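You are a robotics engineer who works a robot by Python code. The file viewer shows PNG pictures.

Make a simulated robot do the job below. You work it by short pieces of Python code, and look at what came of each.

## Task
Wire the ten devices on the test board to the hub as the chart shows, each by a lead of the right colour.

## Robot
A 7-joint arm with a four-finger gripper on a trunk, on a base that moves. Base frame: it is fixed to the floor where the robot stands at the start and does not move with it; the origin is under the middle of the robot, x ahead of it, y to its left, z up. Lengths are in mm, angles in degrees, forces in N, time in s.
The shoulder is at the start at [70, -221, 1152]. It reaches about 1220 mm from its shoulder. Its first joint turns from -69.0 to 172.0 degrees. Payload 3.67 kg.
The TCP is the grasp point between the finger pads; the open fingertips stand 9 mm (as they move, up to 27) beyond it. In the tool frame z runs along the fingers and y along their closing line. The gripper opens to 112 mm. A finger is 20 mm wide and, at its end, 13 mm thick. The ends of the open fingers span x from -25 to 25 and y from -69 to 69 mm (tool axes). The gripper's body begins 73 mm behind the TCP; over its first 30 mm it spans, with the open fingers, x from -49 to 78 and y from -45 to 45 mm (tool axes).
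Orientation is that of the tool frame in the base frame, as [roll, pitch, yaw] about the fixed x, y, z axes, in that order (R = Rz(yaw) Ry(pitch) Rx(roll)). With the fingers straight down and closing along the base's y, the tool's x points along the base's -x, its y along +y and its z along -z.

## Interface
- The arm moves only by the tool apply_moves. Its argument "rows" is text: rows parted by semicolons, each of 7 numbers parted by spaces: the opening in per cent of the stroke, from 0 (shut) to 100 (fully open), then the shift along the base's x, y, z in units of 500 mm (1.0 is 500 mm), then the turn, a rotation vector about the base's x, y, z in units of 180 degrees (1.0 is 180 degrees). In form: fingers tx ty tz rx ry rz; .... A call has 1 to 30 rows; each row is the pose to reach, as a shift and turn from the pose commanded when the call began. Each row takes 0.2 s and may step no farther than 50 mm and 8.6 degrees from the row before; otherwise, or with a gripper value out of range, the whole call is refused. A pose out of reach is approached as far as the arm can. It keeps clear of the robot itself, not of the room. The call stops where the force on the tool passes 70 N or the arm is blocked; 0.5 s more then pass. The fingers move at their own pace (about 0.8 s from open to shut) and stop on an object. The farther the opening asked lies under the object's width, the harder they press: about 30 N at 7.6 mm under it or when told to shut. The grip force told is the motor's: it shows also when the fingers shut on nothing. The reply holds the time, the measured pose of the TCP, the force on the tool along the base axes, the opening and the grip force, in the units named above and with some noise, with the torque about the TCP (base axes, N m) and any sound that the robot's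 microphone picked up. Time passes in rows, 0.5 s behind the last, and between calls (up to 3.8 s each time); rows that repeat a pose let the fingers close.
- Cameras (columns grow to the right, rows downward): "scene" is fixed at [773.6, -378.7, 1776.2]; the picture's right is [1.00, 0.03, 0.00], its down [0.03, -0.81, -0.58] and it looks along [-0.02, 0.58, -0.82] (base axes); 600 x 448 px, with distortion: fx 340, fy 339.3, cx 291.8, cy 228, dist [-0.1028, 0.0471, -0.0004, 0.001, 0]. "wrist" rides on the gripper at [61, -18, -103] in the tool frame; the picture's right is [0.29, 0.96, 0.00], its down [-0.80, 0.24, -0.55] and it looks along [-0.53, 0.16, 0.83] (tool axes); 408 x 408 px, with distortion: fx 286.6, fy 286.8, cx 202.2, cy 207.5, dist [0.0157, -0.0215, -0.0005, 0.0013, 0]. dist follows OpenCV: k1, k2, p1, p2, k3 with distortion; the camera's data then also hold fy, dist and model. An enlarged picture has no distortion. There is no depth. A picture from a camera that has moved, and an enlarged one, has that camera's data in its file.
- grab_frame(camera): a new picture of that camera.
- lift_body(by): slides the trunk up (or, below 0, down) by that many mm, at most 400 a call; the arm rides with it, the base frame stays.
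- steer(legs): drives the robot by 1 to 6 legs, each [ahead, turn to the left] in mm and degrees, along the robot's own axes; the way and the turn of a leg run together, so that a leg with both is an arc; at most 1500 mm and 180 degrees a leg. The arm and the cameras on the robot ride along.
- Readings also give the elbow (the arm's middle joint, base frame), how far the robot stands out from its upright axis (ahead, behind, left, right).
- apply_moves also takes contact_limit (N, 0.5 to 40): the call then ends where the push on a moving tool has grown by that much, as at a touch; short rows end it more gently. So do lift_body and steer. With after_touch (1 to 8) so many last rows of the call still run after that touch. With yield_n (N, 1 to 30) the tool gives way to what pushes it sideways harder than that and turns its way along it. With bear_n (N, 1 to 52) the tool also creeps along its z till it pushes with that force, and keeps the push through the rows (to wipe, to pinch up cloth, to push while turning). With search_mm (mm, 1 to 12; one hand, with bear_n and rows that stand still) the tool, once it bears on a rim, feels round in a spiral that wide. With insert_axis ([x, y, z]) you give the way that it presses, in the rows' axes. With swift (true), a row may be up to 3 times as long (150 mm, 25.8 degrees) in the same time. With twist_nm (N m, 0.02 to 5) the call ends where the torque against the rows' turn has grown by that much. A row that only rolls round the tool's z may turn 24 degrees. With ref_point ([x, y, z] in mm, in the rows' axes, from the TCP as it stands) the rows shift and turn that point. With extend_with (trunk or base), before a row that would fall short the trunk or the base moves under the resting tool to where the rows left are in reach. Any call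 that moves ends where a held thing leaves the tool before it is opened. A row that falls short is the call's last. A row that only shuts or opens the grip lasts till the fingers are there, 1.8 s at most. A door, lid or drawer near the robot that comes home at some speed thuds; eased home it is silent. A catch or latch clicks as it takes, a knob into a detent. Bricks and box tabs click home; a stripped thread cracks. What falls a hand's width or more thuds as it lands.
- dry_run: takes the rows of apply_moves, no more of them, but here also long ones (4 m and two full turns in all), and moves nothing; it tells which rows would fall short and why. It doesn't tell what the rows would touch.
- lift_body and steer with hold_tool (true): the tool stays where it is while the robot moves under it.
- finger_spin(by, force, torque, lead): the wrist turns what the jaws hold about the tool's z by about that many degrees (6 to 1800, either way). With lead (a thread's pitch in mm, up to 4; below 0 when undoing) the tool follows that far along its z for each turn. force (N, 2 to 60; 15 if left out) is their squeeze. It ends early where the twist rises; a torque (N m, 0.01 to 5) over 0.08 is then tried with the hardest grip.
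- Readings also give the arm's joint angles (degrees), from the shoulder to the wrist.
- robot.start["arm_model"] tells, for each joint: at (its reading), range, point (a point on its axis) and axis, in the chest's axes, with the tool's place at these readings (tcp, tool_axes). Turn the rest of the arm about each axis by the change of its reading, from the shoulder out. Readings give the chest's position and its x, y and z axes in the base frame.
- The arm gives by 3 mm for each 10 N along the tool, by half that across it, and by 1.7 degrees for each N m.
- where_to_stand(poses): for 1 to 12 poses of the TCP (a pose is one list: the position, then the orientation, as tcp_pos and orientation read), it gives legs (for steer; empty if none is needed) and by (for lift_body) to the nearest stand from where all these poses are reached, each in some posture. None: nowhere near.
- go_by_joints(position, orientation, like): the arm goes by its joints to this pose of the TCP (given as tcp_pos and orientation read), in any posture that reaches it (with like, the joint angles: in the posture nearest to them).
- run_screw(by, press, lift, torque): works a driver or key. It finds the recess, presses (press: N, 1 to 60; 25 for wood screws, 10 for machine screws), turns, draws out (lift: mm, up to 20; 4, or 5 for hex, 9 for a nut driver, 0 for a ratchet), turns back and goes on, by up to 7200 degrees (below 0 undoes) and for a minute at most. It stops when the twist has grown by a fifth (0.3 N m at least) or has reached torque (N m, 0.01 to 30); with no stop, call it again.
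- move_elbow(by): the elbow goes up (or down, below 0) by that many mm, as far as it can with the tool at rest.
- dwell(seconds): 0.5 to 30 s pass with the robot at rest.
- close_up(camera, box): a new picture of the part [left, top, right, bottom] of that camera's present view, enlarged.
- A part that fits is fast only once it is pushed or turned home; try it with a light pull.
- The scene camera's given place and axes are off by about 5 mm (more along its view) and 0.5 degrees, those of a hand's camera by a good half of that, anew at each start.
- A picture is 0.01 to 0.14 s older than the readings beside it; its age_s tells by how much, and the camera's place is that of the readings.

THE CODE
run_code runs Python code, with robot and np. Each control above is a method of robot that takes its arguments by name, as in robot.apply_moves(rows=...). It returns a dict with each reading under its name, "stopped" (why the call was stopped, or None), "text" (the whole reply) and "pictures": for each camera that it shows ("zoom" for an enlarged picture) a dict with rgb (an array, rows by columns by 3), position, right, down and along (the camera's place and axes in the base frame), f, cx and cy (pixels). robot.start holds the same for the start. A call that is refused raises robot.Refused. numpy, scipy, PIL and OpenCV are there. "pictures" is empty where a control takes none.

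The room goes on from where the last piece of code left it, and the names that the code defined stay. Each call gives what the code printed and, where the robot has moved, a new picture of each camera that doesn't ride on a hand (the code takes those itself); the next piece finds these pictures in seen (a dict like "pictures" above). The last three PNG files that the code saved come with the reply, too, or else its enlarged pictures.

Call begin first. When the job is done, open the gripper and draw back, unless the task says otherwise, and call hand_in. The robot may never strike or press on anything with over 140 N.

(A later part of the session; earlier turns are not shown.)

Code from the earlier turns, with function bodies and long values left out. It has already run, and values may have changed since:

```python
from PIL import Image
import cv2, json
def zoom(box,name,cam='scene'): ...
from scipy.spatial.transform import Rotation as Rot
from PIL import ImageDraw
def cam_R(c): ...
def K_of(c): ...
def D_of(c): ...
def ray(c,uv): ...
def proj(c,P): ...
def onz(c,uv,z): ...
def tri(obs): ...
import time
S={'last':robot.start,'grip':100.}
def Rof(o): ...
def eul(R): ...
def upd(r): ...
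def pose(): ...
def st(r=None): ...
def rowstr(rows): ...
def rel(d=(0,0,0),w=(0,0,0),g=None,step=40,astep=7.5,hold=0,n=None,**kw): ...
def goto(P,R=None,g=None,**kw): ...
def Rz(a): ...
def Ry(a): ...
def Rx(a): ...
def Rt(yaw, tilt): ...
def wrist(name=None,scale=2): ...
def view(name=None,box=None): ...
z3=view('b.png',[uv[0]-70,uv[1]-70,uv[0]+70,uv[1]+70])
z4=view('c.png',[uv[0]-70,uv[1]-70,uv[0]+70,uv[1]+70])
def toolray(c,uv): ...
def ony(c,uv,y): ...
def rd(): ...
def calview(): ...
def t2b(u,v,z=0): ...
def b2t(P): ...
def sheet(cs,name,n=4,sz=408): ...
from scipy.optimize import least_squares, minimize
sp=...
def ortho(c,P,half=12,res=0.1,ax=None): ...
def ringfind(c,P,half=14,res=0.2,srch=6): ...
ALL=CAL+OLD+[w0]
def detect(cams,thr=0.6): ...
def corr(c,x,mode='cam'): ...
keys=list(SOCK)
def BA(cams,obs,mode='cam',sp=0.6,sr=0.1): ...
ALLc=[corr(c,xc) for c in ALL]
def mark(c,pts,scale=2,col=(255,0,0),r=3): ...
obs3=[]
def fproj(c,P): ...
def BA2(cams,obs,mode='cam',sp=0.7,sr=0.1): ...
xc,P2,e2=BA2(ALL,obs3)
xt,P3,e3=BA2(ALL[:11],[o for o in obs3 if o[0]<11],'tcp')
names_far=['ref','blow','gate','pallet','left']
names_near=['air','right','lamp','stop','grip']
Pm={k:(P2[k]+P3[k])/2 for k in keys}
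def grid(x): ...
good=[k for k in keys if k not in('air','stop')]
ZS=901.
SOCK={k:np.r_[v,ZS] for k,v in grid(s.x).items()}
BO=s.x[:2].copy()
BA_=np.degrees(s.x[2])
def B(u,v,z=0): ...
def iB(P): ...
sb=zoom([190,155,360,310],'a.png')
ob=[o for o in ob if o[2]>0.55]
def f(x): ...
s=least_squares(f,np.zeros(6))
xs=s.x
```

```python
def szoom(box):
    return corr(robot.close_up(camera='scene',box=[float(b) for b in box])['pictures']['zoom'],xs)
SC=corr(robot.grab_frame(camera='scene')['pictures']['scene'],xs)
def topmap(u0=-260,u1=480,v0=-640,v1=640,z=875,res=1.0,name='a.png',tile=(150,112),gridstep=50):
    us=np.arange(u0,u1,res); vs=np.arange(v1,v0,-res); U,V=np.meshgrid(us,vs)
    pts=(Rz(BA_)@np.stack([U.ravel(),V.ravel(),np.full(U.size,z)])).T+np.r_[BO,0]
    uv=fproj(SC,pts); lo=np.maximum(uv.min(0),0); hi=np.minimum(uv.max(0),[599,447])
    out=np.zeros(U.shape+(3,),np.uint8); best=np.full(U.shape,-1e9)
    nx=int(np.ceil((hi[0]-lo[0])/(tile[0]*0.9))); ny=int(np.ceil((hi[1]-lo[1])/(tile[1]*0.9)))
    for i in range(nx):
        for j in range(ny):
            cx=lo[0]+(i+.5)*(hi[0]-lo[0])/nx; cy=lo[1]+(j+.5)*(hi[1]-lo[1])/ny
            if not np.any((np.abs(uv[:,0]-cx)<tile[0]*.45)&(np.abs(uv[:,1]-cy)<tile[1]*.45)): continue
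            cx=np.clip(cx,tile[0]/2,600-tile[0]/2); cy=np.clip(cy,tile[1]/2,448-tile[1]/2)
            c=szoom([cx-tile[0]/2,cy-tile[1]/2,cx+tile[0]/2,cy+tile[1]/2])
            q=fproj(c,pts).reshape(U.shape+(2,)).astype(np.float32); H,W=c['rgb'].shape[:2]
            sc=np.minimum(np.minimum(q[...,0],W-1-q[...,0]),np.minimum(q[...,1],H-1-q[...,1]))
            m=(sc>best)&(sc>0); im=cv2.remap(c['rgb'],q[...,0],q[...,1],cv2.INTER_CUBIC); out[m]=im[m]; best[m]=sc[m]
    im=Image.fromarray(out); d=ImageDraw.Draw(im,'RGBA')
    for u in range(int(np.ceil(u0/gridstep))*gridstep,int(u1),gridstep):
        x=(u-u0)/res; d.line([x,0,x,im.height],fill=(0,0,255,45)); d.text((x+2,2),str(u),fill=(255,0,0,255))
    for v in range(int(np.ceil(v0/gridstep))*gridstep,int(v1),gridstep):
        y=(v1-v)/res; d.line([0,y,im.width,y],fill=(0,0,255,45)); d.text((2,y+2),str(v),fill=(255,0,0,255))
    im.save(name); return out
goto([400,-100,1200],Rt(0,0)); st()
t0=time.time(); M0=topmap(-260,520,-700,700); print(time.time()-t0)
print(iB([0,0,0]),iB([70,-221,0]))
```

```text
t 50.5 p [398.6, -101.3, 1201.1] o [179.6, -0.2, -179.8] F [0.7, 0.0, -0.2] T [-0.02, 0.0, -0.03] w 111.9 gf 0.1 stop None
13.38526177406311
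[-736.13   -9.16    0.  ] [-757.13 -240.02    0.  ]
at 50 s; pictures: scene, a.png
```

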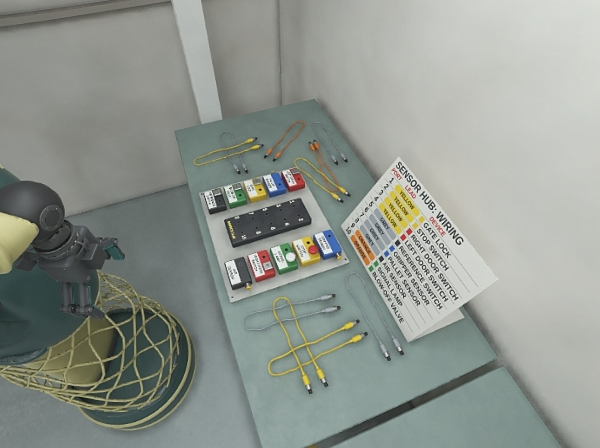

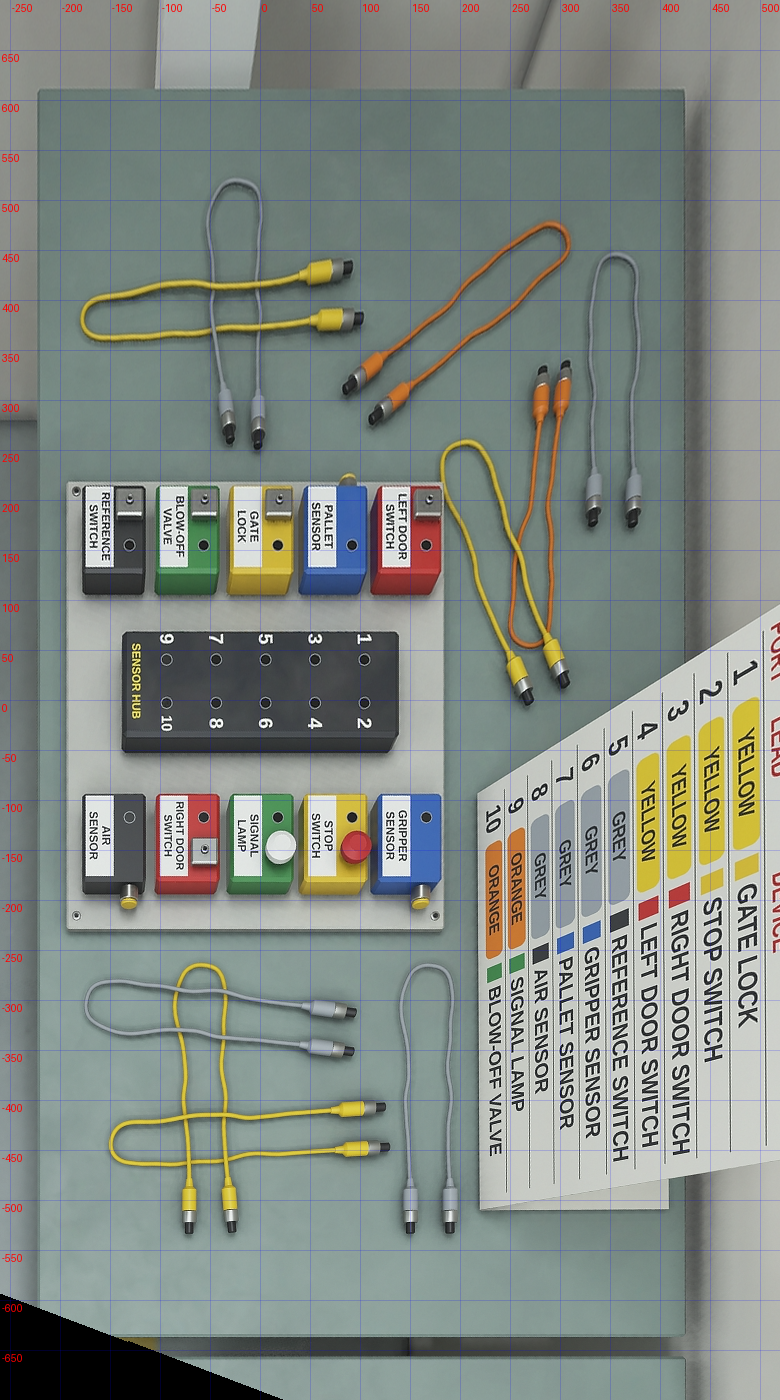

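```python
def avgcam(c):
    a=corr(c,xc); 
    if c.get('tcp') is None: return a
    b=corr(c,xt,'tcp'); R=Rot.from_matrix([cam_R(a),cam_R(b)]).mean().as_matrix()
    a.update(position=(a['position']+b['position'])/2,right=R[:,0],down=R[:,1],along=R[:,2]); return a
z3c,z4c=avgcam(z3),avgcam(z4)
for n,a,b in [('g2 cable',(199,116),(206,129)),('g2 tip',(123,305),(126,277)),('g1 cable',(347,163),(339,169)),('g1 tip',(263,345),(249,311))]:
    P,e=tri([(z3c,a),(z4c,b)]); print(n,P,iB(P),e)
AM=robot.start['arm_model']; q0=np.array(AM['at']); AX=np.array(AM['axis']); AX/=np.linalg.norm(AX,axis=1)[:,None]; PT=np.array(AM['point']); RNG=np.array(AM['range'])
T0=np.array(AM['tcp']); RT0=np.array(AM['tool_axes']).T
def rotv(a,t):
    K=np.array([[0,-a[2],a[1]],[a[2],0,-a[0]],[-a[1],a[0],0]]); return np.eye(3)+np.sin(t)*K+(1-np.cos(t))*K@K
def FK(q,full=False):
    R=np.eye(3);t=np.zeros(3);pts=[];axs=[]
    for i in range(7):
        pts.append(R@PT[i]+t);axs.append(R@AX[i])
        Ri=rotv(AX[i],np.radians(q[i]-q0[i])); t=t+R@(PT[i]-Ri@PT[i]); R=R@Ri
    if full: return R@T0+t,R@RT0,np.array(pts),np.array(axs)
    return R@T0+t,R@RT0
r=S['last']; p,R=FK(r['joint angles']); print(p+r['chest position'],eul(R),r['tcp_pos'],r['orientation'])
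print(r['text'])
# dry run of the low grasp on grey A
def dry(P,R):
    p,R0=pose(); w=Rot.from_matrix(R@R0.T).as_rotvec(degrees=True)
    r=robot.dry_run(rows=rowstr([(S['grip'],np.array(P)-p,w)])); return r['text']
def Rg(az,th):  # fingers point along board azimuth az, th below the horizontal, camera on top
    a=np.radians(az+BA_); t=np.radians(th); h=np.array([np.cos(a),np.sin(a),0]); up=np.array([0,0,1.])
    z=h*np.cos(t)-up*np.sin(t); x=h*np.sin(t)+up*np.cos(t); return np.array([x,np.cross(z,x),z]).T
print(dry(B(50,-310,910),Rg(0,25)))
print(dry(B(-132,-132,960),Rg(0,115)))
```

```text
g2 cable [845.24  -4.67 869.04] [  41.42 -340.62  869.04] [0.22, 0.22]
g2 tip [897.18   8.86 868.46] [  94.55 -348.25  868.46] [0.09, 0.09]
g1 cable [832.04  32.1  868.31] [  43.48 -301.61  868.31] [0.11, 0.11]
g1 tip [883.91  45.75 869.08] [  96.59 -309.09  869.08] [0.17, 0.17]
[ 397.82 -103.14 1201.47] [ 179.62   -0.06 -179.8 ] [398.6, -101.3, 1201.1] [179.6, -0.2, -179.8]
time_s: 50.5
tcp_pos: [398.6, -101.3, 1201.1]
orientation: [179.6, -0.2, -179.8]
force: [0.7, 0.0, -0.2]
wrist_torque: [-0.02, 0.0, -0.03]
gripper_width: 111.9
gripper_force: 0.1
joint angles: [153.4, 44.0, 64.1, 136.4, -43.5, -77.2, 76.2]
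elbow: [263.5, -558.6, 1501.5]
joints allow a turn about the tool's z of: [110.0, -280.0]
trunk travel left (down, up): [-600.0, 240.0]
robot x, y, heading: [0.6, -3.2, 0.2]
stands out: [451.0, 280.0, 300.0, 650.0]
chest position: [0.4, -0.9, 1152.7]
chest axes: [[1.0, 0.0003, -0.0003], [-0.0003, 1.0, 0.0005], [0.0003, -0.0005, 1.0]]
every row is in reach
would fall short: row 1 (row 1: the arm would meet the robot's body; short by 56.0 mm and 23.0 degrees; another posture of the arm reaches the last pose; with extend_with the robot looks for a place from which the rows are in reach)
at 50 s; pictures: scene
```

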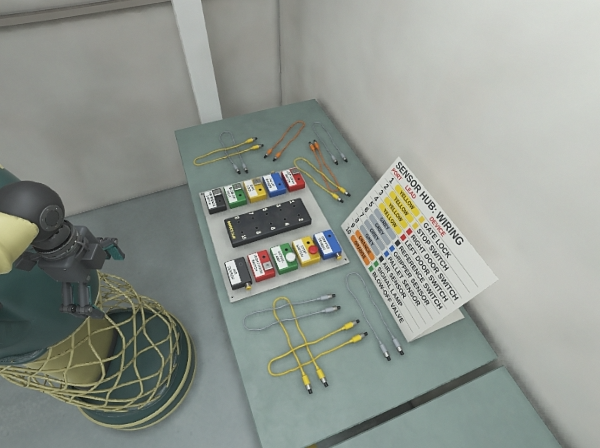

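```python
SH=np.array([69.9,-221.4,0.1]); LW=np.linalg.norm(T0-PT[5])
def arm4(q4):
    q=np.r_[q4,q0[4:]]; R=np.eye(3);t=np.zeros(3);pts=[];axs=[]
    for i in range(4):
        pts.append(R@PT[i]+t);axs.append(R@AX[i])
        Ri=rotv(AX[i],np.radians(q[i]-q0[i])); t=t+R@(PT[i]-Ri@PT[i]); R=R@Ri
    return R@PT[5]+t,R,np.array(pts),np.array(axs)
q4s=np.linspace(2,144,143); d4=np.array([np.linalg.norm(arm4([q0[0],q0[1],q0[2],a])[0]-SH) for a in q4s])
print(d4[[0,10,20,60,100,142]])
def wrap(a): return (a+180)%360-180
def euler3(Rd,a1,a2,a3):
    # solve rot(a1,t1)rot(a2,t2)rot(a3,t3)=Rd ; two solutions
    v=Rd@a3; A=a1@a3-(a1@a2)*(a2@a3); Bc=a1@np.cross(a2,a3); C=a1@v-(a1@a2)*(a2@a3)
    r=np.hypot(A,Bc)
    if abs(C)>r: return []
    out=[]
    for s in (1,-1):
        t2=np.arctan2(Bc,A)+s*np.arccos(C/r); u=rotv(a2,t2)@a3
        up=u-a1*(a1@u); vp=v-a1*(a1@v); t1=np.arctan2(a1@np.cross(up,vp),up@vp)
        R3=(rotv(a1,t1)@rotv(a2,t2)).T@Rd; e=np.cross(a3,a2); e/=np.linalg.norm(e); f=R3@e
        t3=np.arctan2(a3@np.cross(e,f),e@f); out.append(np.degrees([t1,t2,t3]))
    return out
def fit(q,i):
    m=RNG[i].mean(); return m+wrap(q-m)
def IKall(P,R,sw=np.arange(-100,101,10)):
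    # P,R in chest frame ; swivel 0 = elbow up, positive = elbow to the right
    W=P-R[:,2]*LW; d=np.linalg.norm(W-SH); i0=d4.argmax()
    if d>d4.max() or d<d4[-1]: return []
    a4=np.interp(-d,-d4[i0:],q4s[i0:]); W0,R4,pts,_=arm4([q0[0],q0[1],q0[2],a4])
    n0=(W0-SH)/np.linalg.norm(W0-SH); e0=pts[3]-SH; e0-=n0*(n0@e0); e0/=np.linalg.norm(e0)
    n=(W-SH)/d; e=np.array([0,0,1.])-n*n[2]; e/=np.linalg.norm(e); out=[]
    for s in sw:
        es=rotv(n,np.radians(s))@e; Rs=np.array([n,es,np.cross(n,es)]).T@np.array([n0,e0,np.cross(n0,e0)])
        el=SH+Rs@(pts[3]-SH)
        for a in euler3(Rs,*AX[:3]):
            qa=np.array([fit(q0[i]+a[i],i) for i in range(3)])
            for b in euler3((Rs@R4).T@R@RT0.T,*AX[4:]):
                q=np.r_[qa,a4,[fit(q0[4+i]+b[i],4+i) for i in range(3)]]
                m=np.minimum(q-RNG[:,0],RNG[:,1]-q)
                if m.min()>0: out.append((m.min(),s,q,el))
    return sorted(out,key=lambda o:-o[0])
def inchest(P,R,base=(0,0,0),h=1152):
    Rb=Rz(base[2]); return Rb.T@(np.array(P)-[base[0],base[1],h]),Rb.T@R
r=S['last']; print(r['joint angles'])
for o in IKall(*inchest(*pose())): print(o)
```

```text
[1001.16 1002.2   995.62  895.04  686.79  380.38]
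[153.4, 44.0, 64.1, 136.4, -43.5, -77.2, 76.2]
(np.float64(7.82121256819633), np.int64(50), array([ 162.04,   39.96,   54.4 ,  136.18,  140.77,   71.85, -110.24]), array([ 218.88, -532.57,  390.93]))
(np.float64(7.82121256819633), np.int64(50), array([162.04,  39.96,  54.4 , 136.18, -39.23, -71.84,  69.77]), array([ 218.88, -532.57,  390.93]))
(np.float64(7.82121256819633), np.int64(60), array([ -28.42,  135.58, -114.05,  136.18,  135.91,   78.21, -102.85]), array([ 270.85, -561.48,  340.3 ]))
(np.float64(7.82121256819633), np.int64(60), array([ -28.42,  135.58, -114.05,  136.18,  -44.09,  -78.2 ,   77.16]), array([ 270.85, -561.48,  340.3 ]))
(np.float64(7.82121256819633), np.int64(60), array([ 151.58,   44.41,   65.95,  136.18,  135.91,   78.21, -102.85]), array([ 270.85, -561.48,  340.3 ]))
(np.float64(7.82121256819633), np.int64(60), array([151.58,  44.41,  65.95, 136.18, -44.09, -78.2 ,  77.16]), array([ 270.85, -561.48,  340.3 ]))
(np.float64(7.82121256819633), np.int64(70), array([ -40.64,  132.9 , -100.77,  136.18,  131.99,   85.1 ,  -96.15]), array([ 322.74, -577.89,  284.29]))
(np.float64(7.82121256819633), np.int64(70), array([ -40.64,  132.9 , -100.77,  136.18,  -48.01,  -85.08,   83.86]), array([ 322.74, -577.89,  284.29]))
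(np.float64(7.82121256819633), np.int64(70), array([139.35,  47.1 ,  79.23, 136.18, 131.99,  85.1 , -96.15]), array([ 322.74, -577.89,  284.29]))
(np.float64(7.82121256819633), np.int64(70), array([139.35,  47.1 ,  79.23, 136.18, -48.01, -85.08,  83.86]), array([ 322.74, -577.89,  284.29]))
(np.float64(7.82121256819633), np.int64(80), array([-53.82, 132.33, -86.55, 136.18, 128.9 ,  92.37, -89.95]), array([ 372.98, -581.29,  224.58]))
(np.float64(7.82121256819633), np.int64(80), array([-53.82, 132.33, -86.55, 136.18, -51.09, -92.36,  90.06]), array([ 372.98, -581.29,  224.58]))
(np.float64(7.82121256819633), np.int64(80), array([126.18,  47.67,  93.45, 136.18, 128.9 ,  92.37, -89.95]), array([ 372.98, -581.29,  224.58]))
(np.float64(7.82121256819633), np.int64(80), array([126.18,  47.67,  93.45, 136.18, -51.09, -92.36,  90.06]), array([ 372.98, -581.29,  224.58]))
(np.float64(7.82121256819633), np.int64(90), array([113.32,  46.05, 107.36, 136.18, 126.59,  99.94, -84.07]), array([ 420.04, -571.59,  163.01]))
(np.float64(7.82121256819633), np.int64(90), array([113.32,  46.05, 107.36, 136.18, -53.41, -99.93,  95.94]), array([ 420.04, -571.59,  163.01]))
(np.float64(7.316548855605021), np.int64(100), array([ 101.89,   42.46,  119.86,  136.18,  -54.97, -107.68,  101.7 ]), array([ 462.49, -549.09,  101.44]))
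(np.float64(7.305912880180188), np.int64(100), array([101.89,  42.46, 119.86, 136.18, 125.02, 107.69, -78.31]), array([ 462.49, -549.09,  101.44]))
(np.float64(6.960768313568394), np.int64(50), array([ -17.96,  140.04, -125.6 ,  136.18,  140.77,   71.85, -110.24]), array([ 218.88, -532.57,  390.93]))
(np.float64(6.960768313568394), np.int64(50), array([ -17.96,  140.04, -125.6 ,  136.18,  -39.23,  -71.84,   69.77]), array([ 218.88, -532.57,  390.93]))
(np.float64(1.1580861376328357), np.int64(40), array([  -9.44,  145.84, -135.25,  136.18,  146.68,   66.18, -118.49]), array([ 168.41, -492.04,  434.64]))
(np.float64(1.1580861376328357), np.int64(40), array([  -9.44,  145.84, -135.25,  136.18,  -33.32,  -66.17,   61.52]), array([ 168.41, -492.04,  434.64]))
at 50 s; pictures: none, as the robot has not moved
```

```python
TH=27.
GP=np.array([-23.,0,22.])   # nominal grip point in tool frame
def best(P,R,base,h=1152,sw=np.arange(-10,81,15)):
    s=[o for o in IKall(*inchest(P,R,base,h),sw=sw) if o[2][1]<90]
    return s[0] if s else None
def table(base,h=1152):
    print('base',base,'shoulder',iB(np.r_[base[:2],0]+Rz(base[2])@SH))
    azs=list(range(-180,180,30)); print(' '*22,''.join('%9d'%a for a in azs))
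    for n,(u,v,z),th in [('grasp near',(50,-330,875),TH),('grasp near2',(-50,-500,875),TH),('grasp far',(50,350,875),TH),('grasp far2',(280,350,875),TH),('ins air',(-132,-132,930),90+TH),('ins grip',(156,-132,930),90+TH),('ins hub',(0,0,930),90+TH),('ins ref',(-132,132,930),90+TH),('ins left',(156,132,930),90+TH),('vert far2',(350,200,875),90),('vert near',(0,-400,875),90)]:
        line=''
        for a in azs:
            R=Rg(a,th); o=best(B(u,v,z)-R@GP,R,base,h)
            line+='%9s'%('-' if o is None else '%d%s/%d'%(o[0],'f' if o[2][5]>0 else '',o[2][6]))
        print('%-22s'%n,line)
table((0,0,0))
b=B(-620,150); table((b[0],b[1],BA_))
b=B(-640,0); table((b[0],b[1],BA_+40))
```

```text
base (0, 0, 0) shoulder [-757.37 -240.36    0.1 ]
                            -180     -150     -120      -90      -60      -30        0       30       60       90      120      150
grasp near                     -        -   4f/144  13f/142   23/-45  35f/126  32f/122    39/-1    55/84    46/75    12/56        -
grasp near2                    -    9/-28  19f/150   23/-31   32/-35  24f/140  26f/125    37/19    54/64    37/61     8/42        -
grasp far                      -        -        -        -        -        -        -    0f/85    6f/41   2f/-72        -        -
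grasp far2                     -        -        -        -        -        -        -        -        -        -        -        -
ins air                  16f/-67  17f/-93   23/-81   32/-79   42/-81  37/-107  26/-139   22f/20    20f/0  21f/-17   25/143  20f/-54
ins grip                32f/-121    35/18   34/-26  28f/112   16f/76        -        -        -        -   8f/-52  16f/-70  25f/-92
ins hub                  28f/-98 34f/-133     36/2   33/-41  27f/103   18f/73  11/-135    4f/15    4f/-6    7/153  14f/-48  20f/-71
ins ref                  15f/-80 23f/-111    27/28   28/-17  23f/122   16f/91    8f/63    2f/38        -    0f/-9   3f/-31   8f/-54
ins left                 7f/-113 12f/-147   13/-11   7f/124        -        -        -        -        -        -        -        -
vert far2                      -        -        -        -        -        -        -        -        -        -        -        -
vert near                  45/28    45/-2   45/-33  44f/114   43f/84  43/-121   43f/29    43f/0  44f/-27   44/123    44/94    45/64
base (np.float64(45.47789284354178), np.float64(191.70092919692036), np.float64(22.771421060723533)) shoulder [-550.1  -71.4    0.1]
                            -180     -150     -120      -90      -60      -30        0       30       60       90      120      150
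grasp near                11/-18   26/-29   31/-24   31/-19     18/0  11f/159    14/11    25/16    37/21    43/70    19/39      7/6
grasp near2               18/-25   36/-31   39/-22    24/-9  14f/147  12f/159    20/13    30/20    29/22    27/44    10/22    7/-12
grasp far                   8/39        -        -        -    2/-25   9f/145  20f/124  21f/126  25f/127    36/37    46/92    31/68
grasp far2                     -        -        -        -    2/-62   16/-69   30f/99   40f/84   44f/20   40/101    25/81        -
ins air                        -        -    1f/19   10f/15    17f/8  21/-147   22f/31    19f/5  13f/-17   5f/-38        -        -
ins grip                 25f/-97    29/20   38/-29   49/-69  46/-108  33/-132   25f/25   28f/-2  36f/-20  41f/-36  35f/-53  28f/-71
ins hub                    5f/31    7f/41   13f/39   22f/47  31/-106  38/-115  36/-135   33f/24    35f/0  27f/-15  17f/-33   9f/-39
ins ref                        -        -        -    5f/25   14f/36  21/-132  27/-131   28f/42   25f/15    20f/1  11f/-17   3f/-26
ins left                 30f/-83 30f/-127   35/-21   45/-57   50/-81  39/-116  27/-140   22f/16  23f/-10  28f/-23  33f/-41  36f/-61
vert far2                  31/45    31/15   31/-16   31/-48   29f/99   27f/68   25f/37    25f/8  25f/-20  26f/-47  28f/-75 30f/-104
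vert near                  32/27    33/-4   35/-35   34/-66   34/-96  34/-125   34f/25   34f/-2  35f/-31  33f/-60  32f/-90 31f/-121
base (np.float64(85.09512368709375), np.float64(45.65136562246559), np.float64(62.77142106072353)) shoulder [-444.14 -124.67    0.1 ]
                            -180     -150     -120      -90      -60      -30        0       30       60       90      120      150
grasp near                24/-15   35/-22   31/-21    17/-8     4/11        -      0/2      8/3      8/9    14/10     23/5     20/6
grasp near2               24/-21   26/-23   22/-14      9/5        -        -        -        -        -        -      5/0   17/-12
grasp far                  21/42     4/19    5/-15  13f/158   19/-21   20/-24   25/-29  16f/144  16f/143    26/11    41/32    48/60
grasp far2                     -        -        -        -   20/-44   30/-44  40f/125  40f/120   44f/94    58/89    53/78    11/61
ins air                        -        -        -        -     2f/0    6f/-5    6/165    6/156    1/150        -        -        -
ins grip                  11f/45   14f/49   19f/44   22f/35   19f/23  15/-146   16f/26    20f/8   31/138   28/124  21f/-63  14f/-31
ins hub                        -        -        -    8f/24   16f/18  16/-155  26/-108   27f/43   23f/18   16/139   8f/-43   0f/-15
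ins ref                        -        -        -        -    2f/16   10f/11  16/-139  19/-137   19f/26    15f/2   8f/-18        -
ins left                 19f/-44   18f/62   22f/57   30/-22  41f/119   42/-97  37/-130   29f/27    29f/0  38f/-16  35f/-29  26f/-48
vert far2                  50/55    51/24    50/-6   50/-37   49/-69  50/-106  41/-130   40f/24   40f/-4   44/127   49/114    50/85
vert near                10f/119   10f/89   10f/60  10/-147     9f/3   12/155   12/126    12/96    12/65 12f/-146     11/1  11f/150
at 50 s; pictures: none, as the robot has not moved
```

```python
b=B(-680,190); table((b[0],b[1],BA_)); table((b[0],b[1],BA_),h=1300)
```

```text
base (np.float64(-25.327715500506542), np.float64(205.35983936681436), np.float64(22.771421060723533)) shoulder [-610.1  -31.4    0.1]
                            -180     -150     -120      -90      -60      -30        0       30       60       90      120      150
grasp near                 2/-21   19/-34   32/-31   36/-27   27/-15  20f/141   23f/75    35/23    52/93    36/59    10/40        -
grasp near2                9/-29   30/-37   41/-30   34/-18  23f/105  11f/160    29/20    34/27    34/35    21/54        -        -
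grasp far                      -        -        -        -    5/-30  14f/140  27f/120  25f/140  30f/134    43/84    46/89    26/58
grasp far2                     -        -        -        -   3f/111  20f/106   32f/96   42f/78  44f/-18    38/96        -        -
ins air                        -    2f/29   10f/27   19f/21   26f/86   31f/64   31f/35   28f/10  21f/-24  12f/-30   4f/-28        -
ins grip                35f/-118    39/11   49/-39   51/-76  43/-122  26/-145   19f/17   26f/-9  34f/-27  43f/-44  44f/-61  36f/-84
ins hub                  12f/-32   15f/51   22f/57   31/-67   41/-97  43/-120  29/-142   29f/17   38f/-7  33f/-23  23f/-41  16f/-50
ins ref                    0f/18        -    4f/32   12f/41  21/-141  28/-135  33/-137   32f/35    30f/9   23f/-5  14f/-23   6f/-32
ins left                 37f/-94    37/39   44/-17   55/-54   46/-96  34/-130  21/-147    21f/3  23f/-17  28f/-31  35f/-49  41f/-69
vert far2                  27/34     28/3   27/-28  25f/118   20f/83        -        -        -        -  19f/-63  23f/-88 25f/-116
vert near                  34/20   34/-10  34/-105  35/-135   35f/75   37f/45   38f/17  38f/-11  36f/-40    34/46    34/82    34/52
base (np.float64(-25.327715500506542), np.float64(205.35983936681436), np.float64(22.771421060723533)) shoulder [-610.1  -31.4    0.1]
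                            -180     -150     -120      -90      -60      -30        0       30       60       90      120      150
grasp near                 4/-19   23/-30   34/-25   37/-19    32/-7  28f/132  31f/132    42/15    59/55    38/53    11/35        -
grasp near2               12/-27   33/-33   43/-23   41/-13  31f/136  26f/129     37/4    44/20    52/56    22/41     1/20        -
grasp far                      -        -        -        -   4f/152   12/-41  27f/126  33f/115  38f/114    51/98    43/80    26/59
grasp far2                     -        -        -        -        -  16f/111  29f/102   39f/89   41/128    33/85        -        -
ins air                     2f/9     6f/1    14f/3    22f/6  29/-137  34/-134   34f/38   31f/16  24f/-10   16f/-5    8f/22    2f/23
ins grip                 38f/-77   42/-69   52/-51   61/-89  47/-124  31/-140   26f/16   32f/-8  41f/-24  42f/-38  47f/-53  39f/-62
ins hub                  16f/-11   18f/-2   25f/24  34/-119  44/-112  50/-121   33f/37   37f/19    37f/2  36f/-13  27f/-25  19f/-30
ins ref                    4f/-1   3f/-12     8f/4    16f/7  24/-129  32/-117  36/-124   37f/37   33f/21    26f/6   18f/-6  10f/-10
ins left                 40f/-85 40f/-115   47/-12   58/-50   50/-91  38/-125   26f/29    25f/7  27f/-11  29f/-27   33/134   44/113
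vert far2                  24/30     24/0  23f/147  16f/109        -        -        -        -        -        -  17f/-94 21f/-120
vert near                  46/21   48/-10   50/-41  51f/107  52/-102   52f/47   52f/18   51f/-9  49f/-38  48f/-67  46f/-96    46/52
at 50 s; pictures: none, as the robot has not moved
```

```python
r=upd(robot.lift_body(by=80)); st()
r=upd(robot.steer(legs=[[0,111],[200,0],[0,-88.3]])); print(r['text'])
print(iB(r['chest position']))
```

```text
t 52.0 p [397.7, -103.3, 1281.7] o [179.9, -0.3, -179.8] F [-0.2, 0.2, -0.2] T [-0.02, -0.01, -0.03] w 111.9 gf 0.0 stop None
time_s: 61.9
tcp_pos: [322.8, 263.7, 1281.0]
orientation: [179.8, -0.3, -153.7]
force: [-0.1, -0.8, 0.1]
wrist_torque: [0.05, 0.02, 0.02]
gripper_width: 111.9
gripper_force: 0.1
joint angles: [153.5, 43.9, 63.9, 136.1, -43.2, -77.5, 76.0]
elbow: [402.9, -201.9, 1580.2]
trunk travel left (down, up): [-679.0, 161.0]
robot x, y, heading: [-83.3, 182.4, 26.3]
stands out: [452.0, 280.0, 300.0, 650.0]
chest position: [-78.5, 181.6, 1231.5]
chest axes: [[0.8976, 0.4408, 0.0001], [-0.4408, 0.8976, 0.0005], [0.0002, -0.0005, 1.0]]
[-738.22  188.67 1231.5 ]
at 62 s; pictures: scene
```

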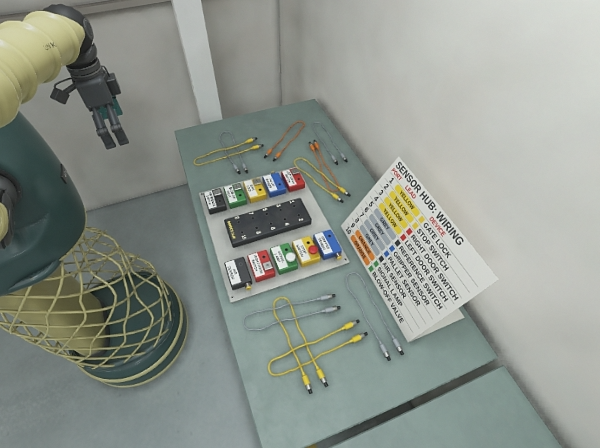

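```python
def chest():
    r=S['last']; return np.array(r['chest position']),np.array(r['chest axes']).T
def ik(P,R,sw=np.arange(-20,91,10)):
    c,Rc=chest(); return [o for o in IKall(Rc.T@(np.array(P)-c),Rc.T@R,sw=sw) if o[2][1]<90]
def qq(): return np.array(S['last']['joint angles'])
r=goto(B(-100,-200,1100),Rg(180,90),g=12.5); st(); print(qq())
r=goto(B(60,-530,925),Rg(180,90),hold=2); st(); print(qq())
r=rel((0,0,-45),step=3,contact_limit=4); st(); print(r['text'])
r=rd(); st(); print(r.get('mean force'))
```

```text
t 64.6 p [664.7, 72.2, 1100.8] o [-180.0, -0.1, -157.3] F [0.2, -0.1, 0.2] T [-0.01, -0.04, 0.01] w 14.6 gf 0.0 stop None
[139.9  69.   41.7 116.  -75.8 -82.9  42.4]
t 68.4 p [931.9, -168.8, 925.3] o [-179.9, 0.0, -157.3] F [1.0, -0.2, -0.2] T [-0.02, 0.0, 0.02] w 14.6 gf 0.1 stop None
[115.9  64.4  38.4  68.9 -69.2 -68.8  -0.8]
STOP stopped in row 15: the force on the tool changed by as much as was asked; the commanded pose now lies on the row's line, as far along as the tool got
t 72.0 p [931.4, -169.8, 887.1] o [-179.8, 0.1, -157.1] F [0.3, 0.0, 0.4] T [-0.03, 0.03, -0.01] w 14.6 gf 0.1 stop stopped in row 15: the force on the tool changed by as much as was asked; the commanded pose now lies on the row's line, as far along as the tool got
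time_s: 72.0
tcp_pos: [931.4, -169.8, 887.1]
orientation: [-179.8, 0.1, -157.1]
force: [0.3, 0.0, 0.4]
wrist_torque: [-0.03, 0.03, -0.01]
gripper_width: 14.6
gripper_force: 0.1
joint angles: [109.7, 64.0, 41.0, 66.5, -68.6, -65.8, -2.3]
elbow: [500.5, -286.8, 1293.9]
joints allow a turn about the tool's z of: [180.0, -170.0]
trunk travel left (down, up): [-685.0, 155.0]
robot x, y, heading: [-83.3, 182.4, 26.3]
stands out: [805.0, 280.0, 300.0, 810.0]
chest position: [-78.1, 178.5, 1237.5]
chest axes: [[0.8971, 0.4419, -0.0002], [-0.4419, 0.8971, 0.0032], [0.0016, -0.0027, 1.0]]
stopped in row 15: the force on the tool changed by as much as was asked; the commanded pose now lies on the row's line, as far along as the tool got
t 72.5 p [930.9, -169.9, 886.9] o [-179.9, 0.1, -157.4] F [-0.2, 0.5, 0.7] T [0.04, -0.04, 0.03] w 14.6 gf 0.0 stop None
[0.05, 0.4, 1.15]
at 72 s; pictures: scene
```

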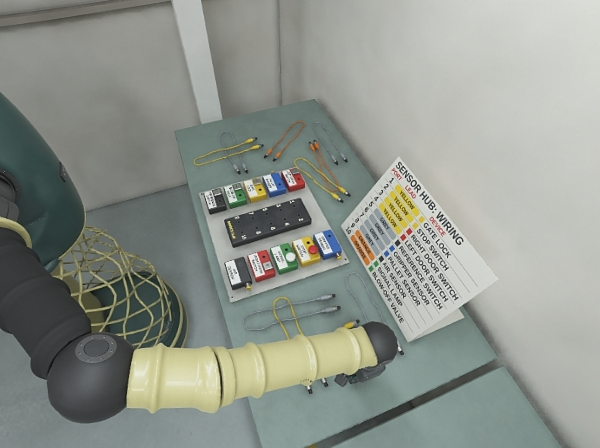

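```python
r=rel((0,0,180)); st()
R=Rg(-8,TH); P=B(66,-305,868)-R@GP
for o in ik(P,R): print(o)
print()
for az in (0,-45,-90,45,90,180):
    R=Rg(az,90+TH)
    for k in ('air','grip','8'):
        s=ik(SOCK[k]+[0,0,25]-R@GP,R); print(az,k,[(int(o[0]),int(o[1]),o[2].round().astype(int).tolist()) for o in s if o[2][5]>0][:1],[(int(o[0]),int(o[1]),o[2].round().astype(int).tolist()) for o in s if o[2][5]<0][:1])
```

```text
t 74.7 p [934.4, -170.9, 1065.0] o [-179.9, 0.1, -157.4] F [0.8, -0.5, -0.2] T [0.02, 0.01, -0.01] w 14.6 gf 0.0 stop None
(np.float64(31.764701712237326), np.int64(40), array([127.33,  56.22,   6.79, 112.24, -11.54,  45.5 , 139.58]), array([ 324.64, -651.22,  148.87]))
(np.float64(31.764701712237326), np.int64(50), array([124.23,  64.06,  15.51, 112.24,  -8.11,  44.03, 127.55]), array([ 285.02, -684.76,  104.  ]))
(np.float64(31.764701712237326), np.int64(60), array([116.25,  71.47,  28.93, 112.24,  -4.24,  43.1 , 115.15]), array([ 247.28, -708.86,   52.03]))
(np.float64(31.764701712237326), np.int64(70), array([ 96.33,  77.54,  54.19, 112.24,  -0.12,  42.78, 102.54]), array([ 212.55, -722.79,   -5.47]))
(np.float64(31.764701712237326), np.int64(80), array([ 56.54,  79.48,  99.28, 112.24,   4.  ,  43.07,  89.93]), array([ 181.89, -726.14,  -66.76]))
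(np.float64(20.8678384864412), np.int64(30), array([128.12,  48.25,   0.14, 112.24, -14.38,  47.43, 151.13]), array([ 364.93, -609.28,  185.26]))
(np.float64(14.022123981927564), np.int64(-20), array([ 118.18,    9.67,  -26.07,  112.24,  -18.94,   60.66, -157.98]), array([ 534.88, -324.55,  212.07]))
(np.float64(9.825086262452714), np.int64(20), array([127.6 ,  40.27,  -5.51, 112.24, -16.57,  49.73, 162.17]), array([ 404.66, -560.19,  212.07]))
(np.float64(9.506047362549907), np.int64(90), array([ 23.62,  75.53, 137.49, 112.24,   7.89,  43.96,  77.51]), array([ 156.24, -718.8 , -129.96]))
(np.float64(4.577763987646506), np.int64(-10), array([ 121.44,   17.  ,  -20.81,  112.24,  -19.23,   57.85, -167.42]), array([ 508.74, -385.82,  228.49]))
(np.float64(3.227796968965322), np.int64(-10), array([121.44,  17.  , -20.81, 112.24, 160.77, -57.84,  12.58]), array([ 508.74, -385.82,  228.49]))
(np.float64(2.962553727815248), np.int64(0), array([124.12,  24.58, -15.74, 112.24, 161.04, -55.02,   2.84]), array([ 477.67, -446.74,  234.02]))
(np.float64(2.935471267892865), np.int64(-20), array([118.18,   9.67, -26.07, 112.24, 161.06, -60.65,  22.03]), array([ 534.88, -324.55,  212.07]))
(np.float64(2.0898034295252046), np.int64(10), array([126.2 ,  32.36, -10.71, 112.24, 161.91, -52.29,  -7.27]), array([ 442.62, -505.46,  228.49]))
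(np.float64(0.568867161299579), np.int64(20), array([127.6 ,  40.27,  -5.51, 112.24, 163.43, -49.72, -17.82]), array([ 404.66, -560.19,  212.07]))

0 air [(37, 50, [124, 46, 29, 105, 126, 74, 35])] [(31, 60, [117, 52, 41, 105, -60, -81, -141])]
0 grip [(21, 40, [101, 23, 36, 44, 140, 93, 9])] [(8, 80, [88, 31, 80, 44, -75, -106, -163])]
0 8 [(32, 60, [108, 40, 50, 92, 124, 82, 42])] [(32, 60, [108, 40, 50, 92, -56, -82, -138])]
-45 air [(36, 70, [114, 67, 48, 107, 122, 73, 75])] [(36, 50, [131, 54, 20, 107, -43, -60, -116])]
-45 grip [(27, 60, [98, 37, 55, 52, 137, 87, 53])] [(33, 40, [105, 31, 33, 52, -25, -82, -134])]
-45 8 [(39, 70, [104, 53, 59, 98, 124, 72, 80])] [(46, 50, [120, 43, 33, 98, -38, -60, -111])]
-90 air [(26, -20, [132, 4, -30, 118, -117, 52, 12])] [(26, 10, [141, 27, -16, 118, 28, -32, -140])]
-90 grip [(43, 80, [90, 53, 78, 72, 120, 70, 105])] [(58, 50, [112, 44, 37, 72, -29, -57, -90])]
-90 8 [(33, 60, [122, 56, 36, 111, 125, 42, 120])] [(33, 10, [135, 19, -4, 111, 32, -32, -131])]
45 air [(32, 20, [132, 19, 9, 111, 131, 56, -5])] [(18, -10, [132, -5, -9, 111, -14, -42, 146])]
45 grip [(32, 30, [108, 17, 26, 58, 131, 82, -24])] [(26, 0, [111, 4, -1, 58, -20, -74, 144])]
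45 8 [(40, 40, [119, 24, 33, 98, 123, 74, 5])] [(13, 0, [128, -4, 3, 98, -20, -54, 158])]
90 air [(19, 0, [137, 0, 0, 124, 116, 31, -26])] [(18, 0, [137, 0, 0, 124, -64, -31, 154])]
90 grip [(43, 40, [114, 24, 33, 79, 104, 71, -45])] [(38, 30, [117, 19, 24, 79, -68, -65, 133])]
90 8 [(33, 30, [127, 16, 26, 110, 107, 61, -20])] [(20, 10, [132, 1, 13, 110, -57, -45, 151])]
180 air [(4, -20, [136, -6, -22, 139, -39, 35, 34])] [(4, -20, [136, -6, -22, 139, 141, -35, -146])]
180 grip [(43, 40, [126, 38, 21, 101, 83, 29, -115])] [(43, 40, [126, 38, 21, 101, -97, -29, 65])]
180 8 [(13, -10, [138, -7, -7, 130, -21, 20, 27])] [(13, 20, [138, 19, 8, 130, -141, -26, 132])]
at 75 s; pictures: scene
```

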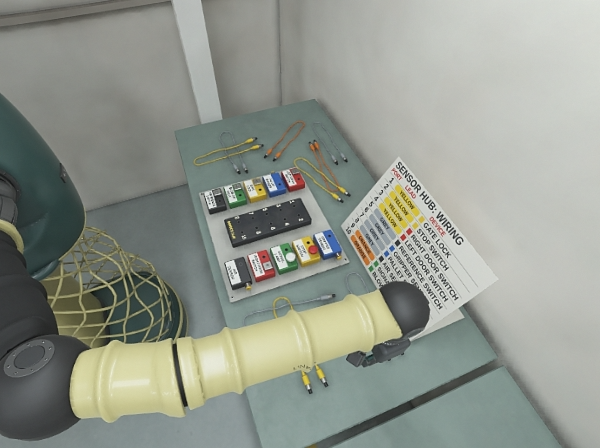

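```python
def gj(P,R,like=None):
    kw={} if like is None else {'like':[float(a) for a in like]}
    r=upd(robot.go_by_joints(position=[float(a) for a in P],orientation=[float(a) for a in eul(R)],**kw))
    if r['stopped']: print('STOP',r['stopped'])
    return r
def cview(name=None,box=None):
    return avgcam(view(name,box))
ZP=868.; ZT=861.
goto(B(-20,-330,1120),None,g=28)
R=Rg(-8,TH); P=B(66,-305,ZP)-R@GP
s=[o for o in ik(P+[0,0,150],R) if o[2][5]>0 and o[1]==40]; print(s)
r=gj(P+[0,0,150],R,s[0][2]); st(); print(qq())
r=goto(P+[0,0,45],R,hold=2); st(); print(qq()); rd()
c=cview('a.png')
uv=proj(c,B(70,-305,ZP)); print(uv)
```

```text
[(np.float64(20.29359814714661), np.int64(40), array([149.71,  51.46,  -4.33, 117.86,  -0.19,  37.6 , 134.51]), array([ 263.68, -629.84,  259.72]))]
t 82.1 p [846.8, 36.4, 1049.2] o [-179.6, -63.1, 14.6] F [0.1, -0.1, 0.4] T [-0.01, 0.01, 0.02] w 31.3 gf 0.1 stop None
[150.1  53.9  -2.8 117.9   1.9  37.5 130.3]
t 83.6 p [843.7, 36.5, 943.7] o [-180.0, -63.0, 14.7] F [0.5, 0.6, 0.0] T [0.01, -0.03, -0.01] w 31.3 gf 0.1 stop None
[134.1  58.3   5.4 114.5  -6.9  43.1 133.6]
[172.92 232.72]
at 84 s; pictures: scene, a.png
```

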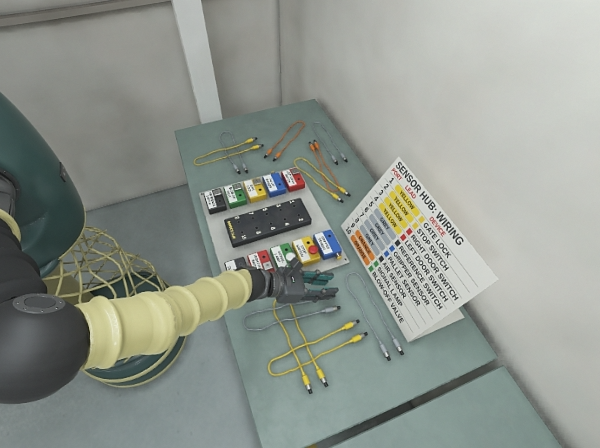

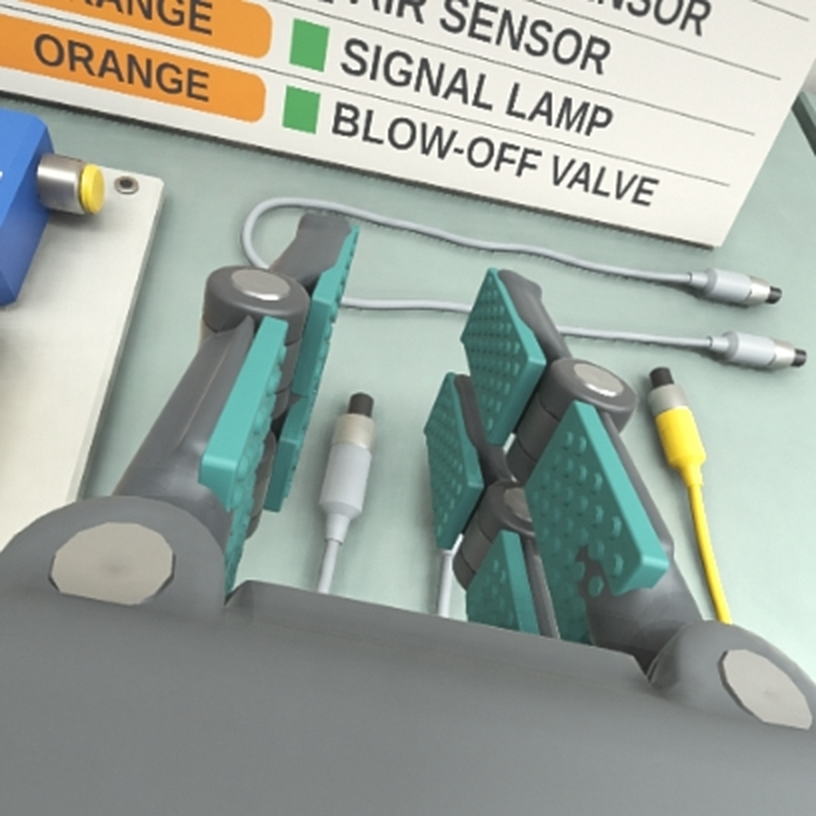

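```python
PROF=[(0,4.1),(10,4.1),(10,7.1),(20,7.1),(20,7.0),(41,7.0),(45,4.0),(53,2.7)]
def frame(a):
    a=a/np.linalg.norm(a); e=np.cross(a,[0,0,1.]) if abs(a[2])<0.9 else np.cross(a,[1.,0,0]); e/=np.linalg.norm(e); return a,e,np.cross(a,e)
def drawplug(c,tip,a,scale=2,col=(255,0,0),im=None):
    if im is None:
        im=Image.fromarray(c['rgb']); im=im.resize((im.width*scale,im.height*scale),Image.LANCZOS)
    d=ImageDraw.Draw(im); a,e,f=frame(np.array(a,float)); t=np.linspace(0,2*np.pi,40)
    for s,r in PROF:
        pts=tip-a*s+r*(np.outer(np.cos(t),e)+np.outer(np.sin(t),f)); uv=(fproj(c,pts)+.5)*scale-.5
        for p in uv: d.point(tuple(p),fill=col)
    n=np.cross(a,tip-c['position']); n/=np.linalg.norm(n)
    for sg in(1,-1):
        uv=(fproj(c,np.array([tip-a*s+sg*r*n for s,r in PROF]))+.5)*scale-.5; d.line([tuple(p) for p in uv],fill=col)
    return im
def zoomat(P,half_mm=45,name=None,c=None):
    c=c or cview()
    uv=fproj(c,P)[0]; h=max(34,half_mm*c['f']/((np.array(P)-c['position'])@c['along']))
    h=min(h,203); uv=np.clip(uv,h,408-h)
    return cview(name,[uv[0]-h,uv[1]-h,uv[0]+h,uv[1]+h])
zc=zoomat(B(70,-305,ZP),40,c=c)
tip=onz(c,(181,201),ZP); end=onz(c,(168,269),ZP); print(iB(tip),iB(end),np.linalg.norm(tip-end))
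drawplug(zc,tip,tip-end).save('a.png')
tip2=onz(z3c,(123,305),ZP); end2=onz(z3c,(199,116),ZP); print(np.linalg.norm(tip2-end2))
drawplug(z3c,tip2,tip2-end2,3).save('b.png')
```

```text
[  95.85 -309.85  868.  ] [  44.36 -302.95  868.  ] 51.955838187717376
53.654829232732084
at 84 s; pictures: a.png, b.png
```

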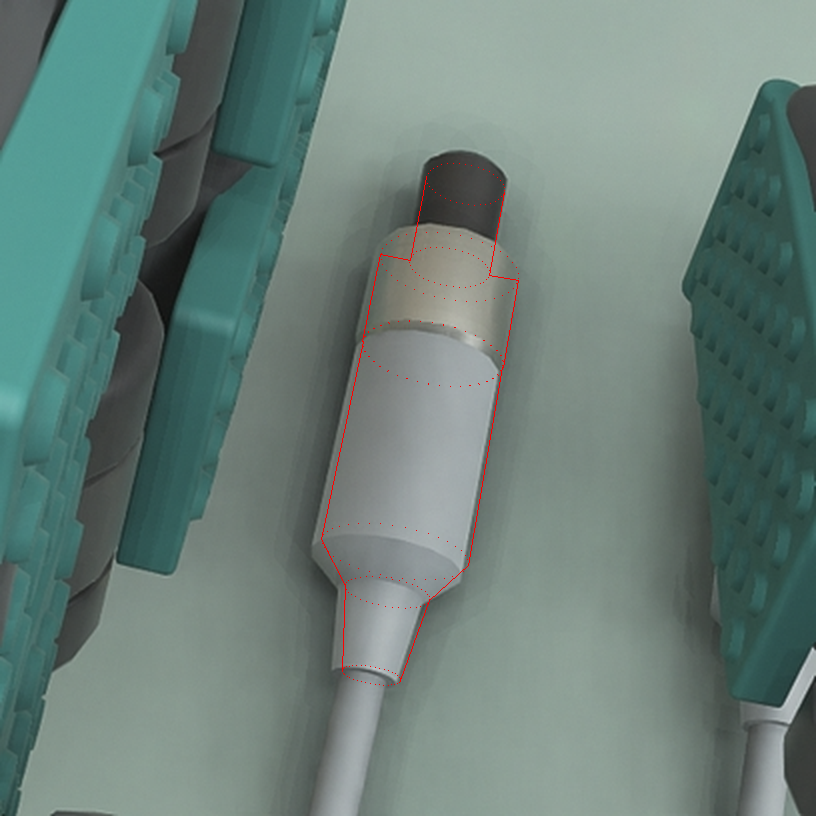

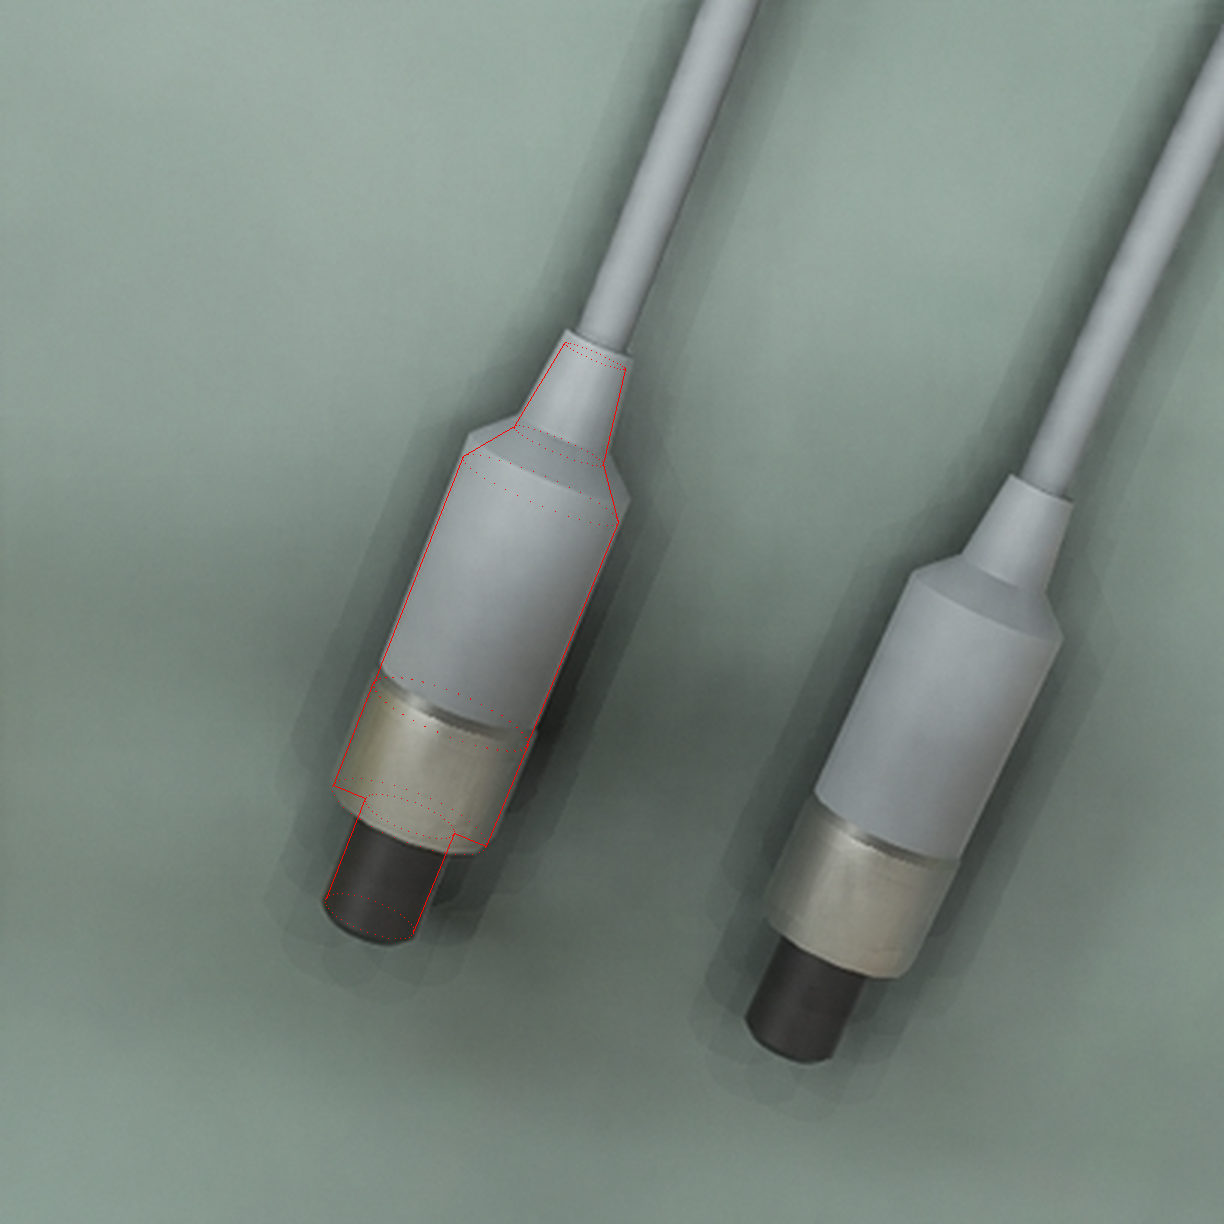

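```python
PROF=[(0,4.3),(10,4.3),(10,7.5),(20,7.5),(20,7.25),(42.5,7.25),(46,4.3),(54,3.0)]
def plug_samples(c,tip,a,smax=54):
    a=a/np.linalg.norm(a); v=c['position']-(tip-a*20); v/=np.linalg.norm(v); n=np.cross(a,v); n/=np.linalg.norm(n); m=np.cross(n,a)
    ca=a@v; sa=m@v; P=[];T=[];W=[]
    def side(s0,r0,s1,r1,k,w):
        if s1<=s0: return
        t=np.linspace(0,1,k); s=s0+(s1-s0)*t; r=r0+(r1-r0)*t; ok=s<=smax; s=s[ok]; r=r[ok]
        for sg in(1,-1):
            P.append(tip-np.outer(s,a)+sg*np.outer(r,n)); T.append(np.tile(-a*(s1-s0)+sg*n*(r1-r0),(len(s),1))/np.hypot(s1-s0,r1-r0)); W.append(np.full(len(s),w))
    def arc(s,r,t,w):
        if s>smax or len(t)==0: return
        t=np.radians(t); P.append(tip-a*s+r*(np.outer(np.cos(t),m)+np.outer(np.sin(t),n))); T.append(np.outer(-np.sin(t),m)+np.outer(np.cos(t),n)); W.append(np.full(len(t),w))
    hid=max(0,-ca/max(sa,.1))*6.1
    side(.7,4.3,9.5-hid,4.3,6,1.5); side(10.7,7.5,19.3,7.5,8,1.); side(21,7.25,42,7.25,16,1.); side(47,4.1,53.5,3.05,5,.7)
    near=np.linspace(-75,75,9); far=180+near
    arc(0,4.3,near if ca<0 else far,2.)
    arc(10,7.5,np.linspace(-75,75,11),1.2)
    arc(20,7.35,np.linspace(-70,70,11),.8)
    return np.vstack(P),np.vstack(T),np.concatenate(W)
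def grads(c,sig):
    key='g%.2f'%sig
    if key not in c:
        I=np.sqrt(c['rgb'].astype(np.float32)+10)*16; I=cv2.GaussianBlur(I,(0,0),sig); 
        c[key]=(cv2.Sobel(I,-1,1,0,ksize=3)/8*sig*2.5,cv2.Sobel(I,-1,0,1,ksize=3)/8*sig*2.5)
    return c[key]
def plug_score(c,tip,a,sig,cap=30,smax=54):
    P,T,W=plug_samples(c,tip,a,smax); uv=fproj(c,P); t=fproj(c,P+T*.3)-uv; t/=np.linalg.norm(t,axis=1)[:,None]+1e-9
    gx,gy=grads(c,sig); H,Wd=gx.shape[:2]
    x=np.clip(uv[:,0],0,Wd-1.001); y=np.clip(uv[:,1],0,H-1.001); i=x.astype(int); j=y.astype(int); fx=(x-i)[:,None]; fy=(y-j)[:,None]
    def bl(g): return (g[j,i]*(1-fx)+g[j,i+1]*fx)*(1-fy)+(g[j+1,i]*(1-fx)+g[j+1,i+1]*fx)*fy
    ax,ay=bl(gx),bl(gy); gn=np.linalg.norm(ax*t[:,1:2]-ay*t[:,0:1],axis=1); gt=np.linalg.norm(ax*t[:,0:1]+ay*t[:,1:2],axis=1)
    g=np.maximum(gn-0.5*gt,0); ins=(x==uv[:,0])&(y==uv[:,1])
    return float((W*ins*g/(g+cap)).sum()/W.sum())
def fit_generic(cs,mk,rng,steps,smax=54,pri=None):
    if isinstance(cs,dict): cs=[cs]
    t0,_=mk(np.zeros(len(rng))); ppm=[c['f']/((t0-c['position'])@c['along']) for c in cs]
    def sc(x,mm):
        tip,a=mk(x); s=np.mean([plug_score(c,tip,a,round(max(.7,mm*p),2),smax=smax) for c,p in zip(cs,ppm)])
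        return s-(0 if pri is None else 0.004*np.sum((np.array(x)/pri)**2))
    import itertools
    G=[np.arange(-r,r+1e-6,s) if r>0 else [0.] for r,s in zip(rng,steps)]
    cand=sorted([(-sc(x,.7),x) for x in itertools.product(*G)])[:4]; res=[]
    for _,x in cand:
        x=np.array(x)
        for mm,k in((.45,.6),(.18,.25)):
            o=minimize(lambda x:-sc(x,mm),x,method='Nelder-Mead',options=dict(initial_simplex=np.vstack([x,x+np.diag(np.array(steps)*k)]),xatol=.02,fatol=1e-4,maxfev=250)); x=o.x
        res.append((o.fun,x))
    f,x=min(res,key=lambda r:r[0]); tip,a=mk(x); return tip,a,-f,x
def azv(az,el=0): 
    a=np.radians(az+BA_);e=np.radians(el); return np.array([np.cos(a)*np.cos(e),np.sin(a)*np.cos(e),np.sin(e)])
def azof(a): return float(wrap(np.degrees(np.arctan2(a[1],a[0]))-BA_))
def fit_table(c,mid,az,rng=(5,5,12),el=0):
    # mid = point 25 mm behind the tip
    h=azv(az); n=np.cross([0,0,1.],h)
    def mk(x):
        a=azv(az+x[2],el); return mid+h*x[0]+n*x[1]+a*25,a
    return fit_generic(c,mk,rng,(1.25,1.25,4))
ZP=868.5
t0=time.time()
tip,a,s,x=fit_table(zc,B(71,-305,ZP),-8); print(iB(tip),azof(a),s,x,time.time()-t0); drawplug(zc,tip,a).save('a.png')
tip2,a2,s,x=fit_table(z3c,B(69,-345,ZP),-8); print(iB(tip2),azof(a2),s,x); drawplug(z3c,tip2,a2,2).save('b.png')
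tip2,a2,s,x=fit_table(z3c,B(71,-305,ZP),-8); print(iB(tip2),azof(a2),s,x)
tip2,a2,s,x=fit_table(z4c,B(71,-305,ZP),-8); print(iB(tip2),azof(a2),s,x)
```

```text
[  96.54 -309.61  868.5 ] -8.16590582041664 0.46768068748013497 [ 0.94 -0.94 -0.17] 1.2685611248016357
[  95.01 -348.55  868.5 ] -8.262108896622294 0.4140186883239257 [ 1.25  0.22 -0.26]
[  96.75 -309.35  868.5 ] -8.258453166710495 0.4211406912546419 [ 1.1  -0.61 -0.26]
[  96.62 -308.96  868.5 ] -8.137361769871745 0.4526130816872321 [ 0.92 -0.3  -0.14]
at 84 s; pictures: a.png, b.png
```

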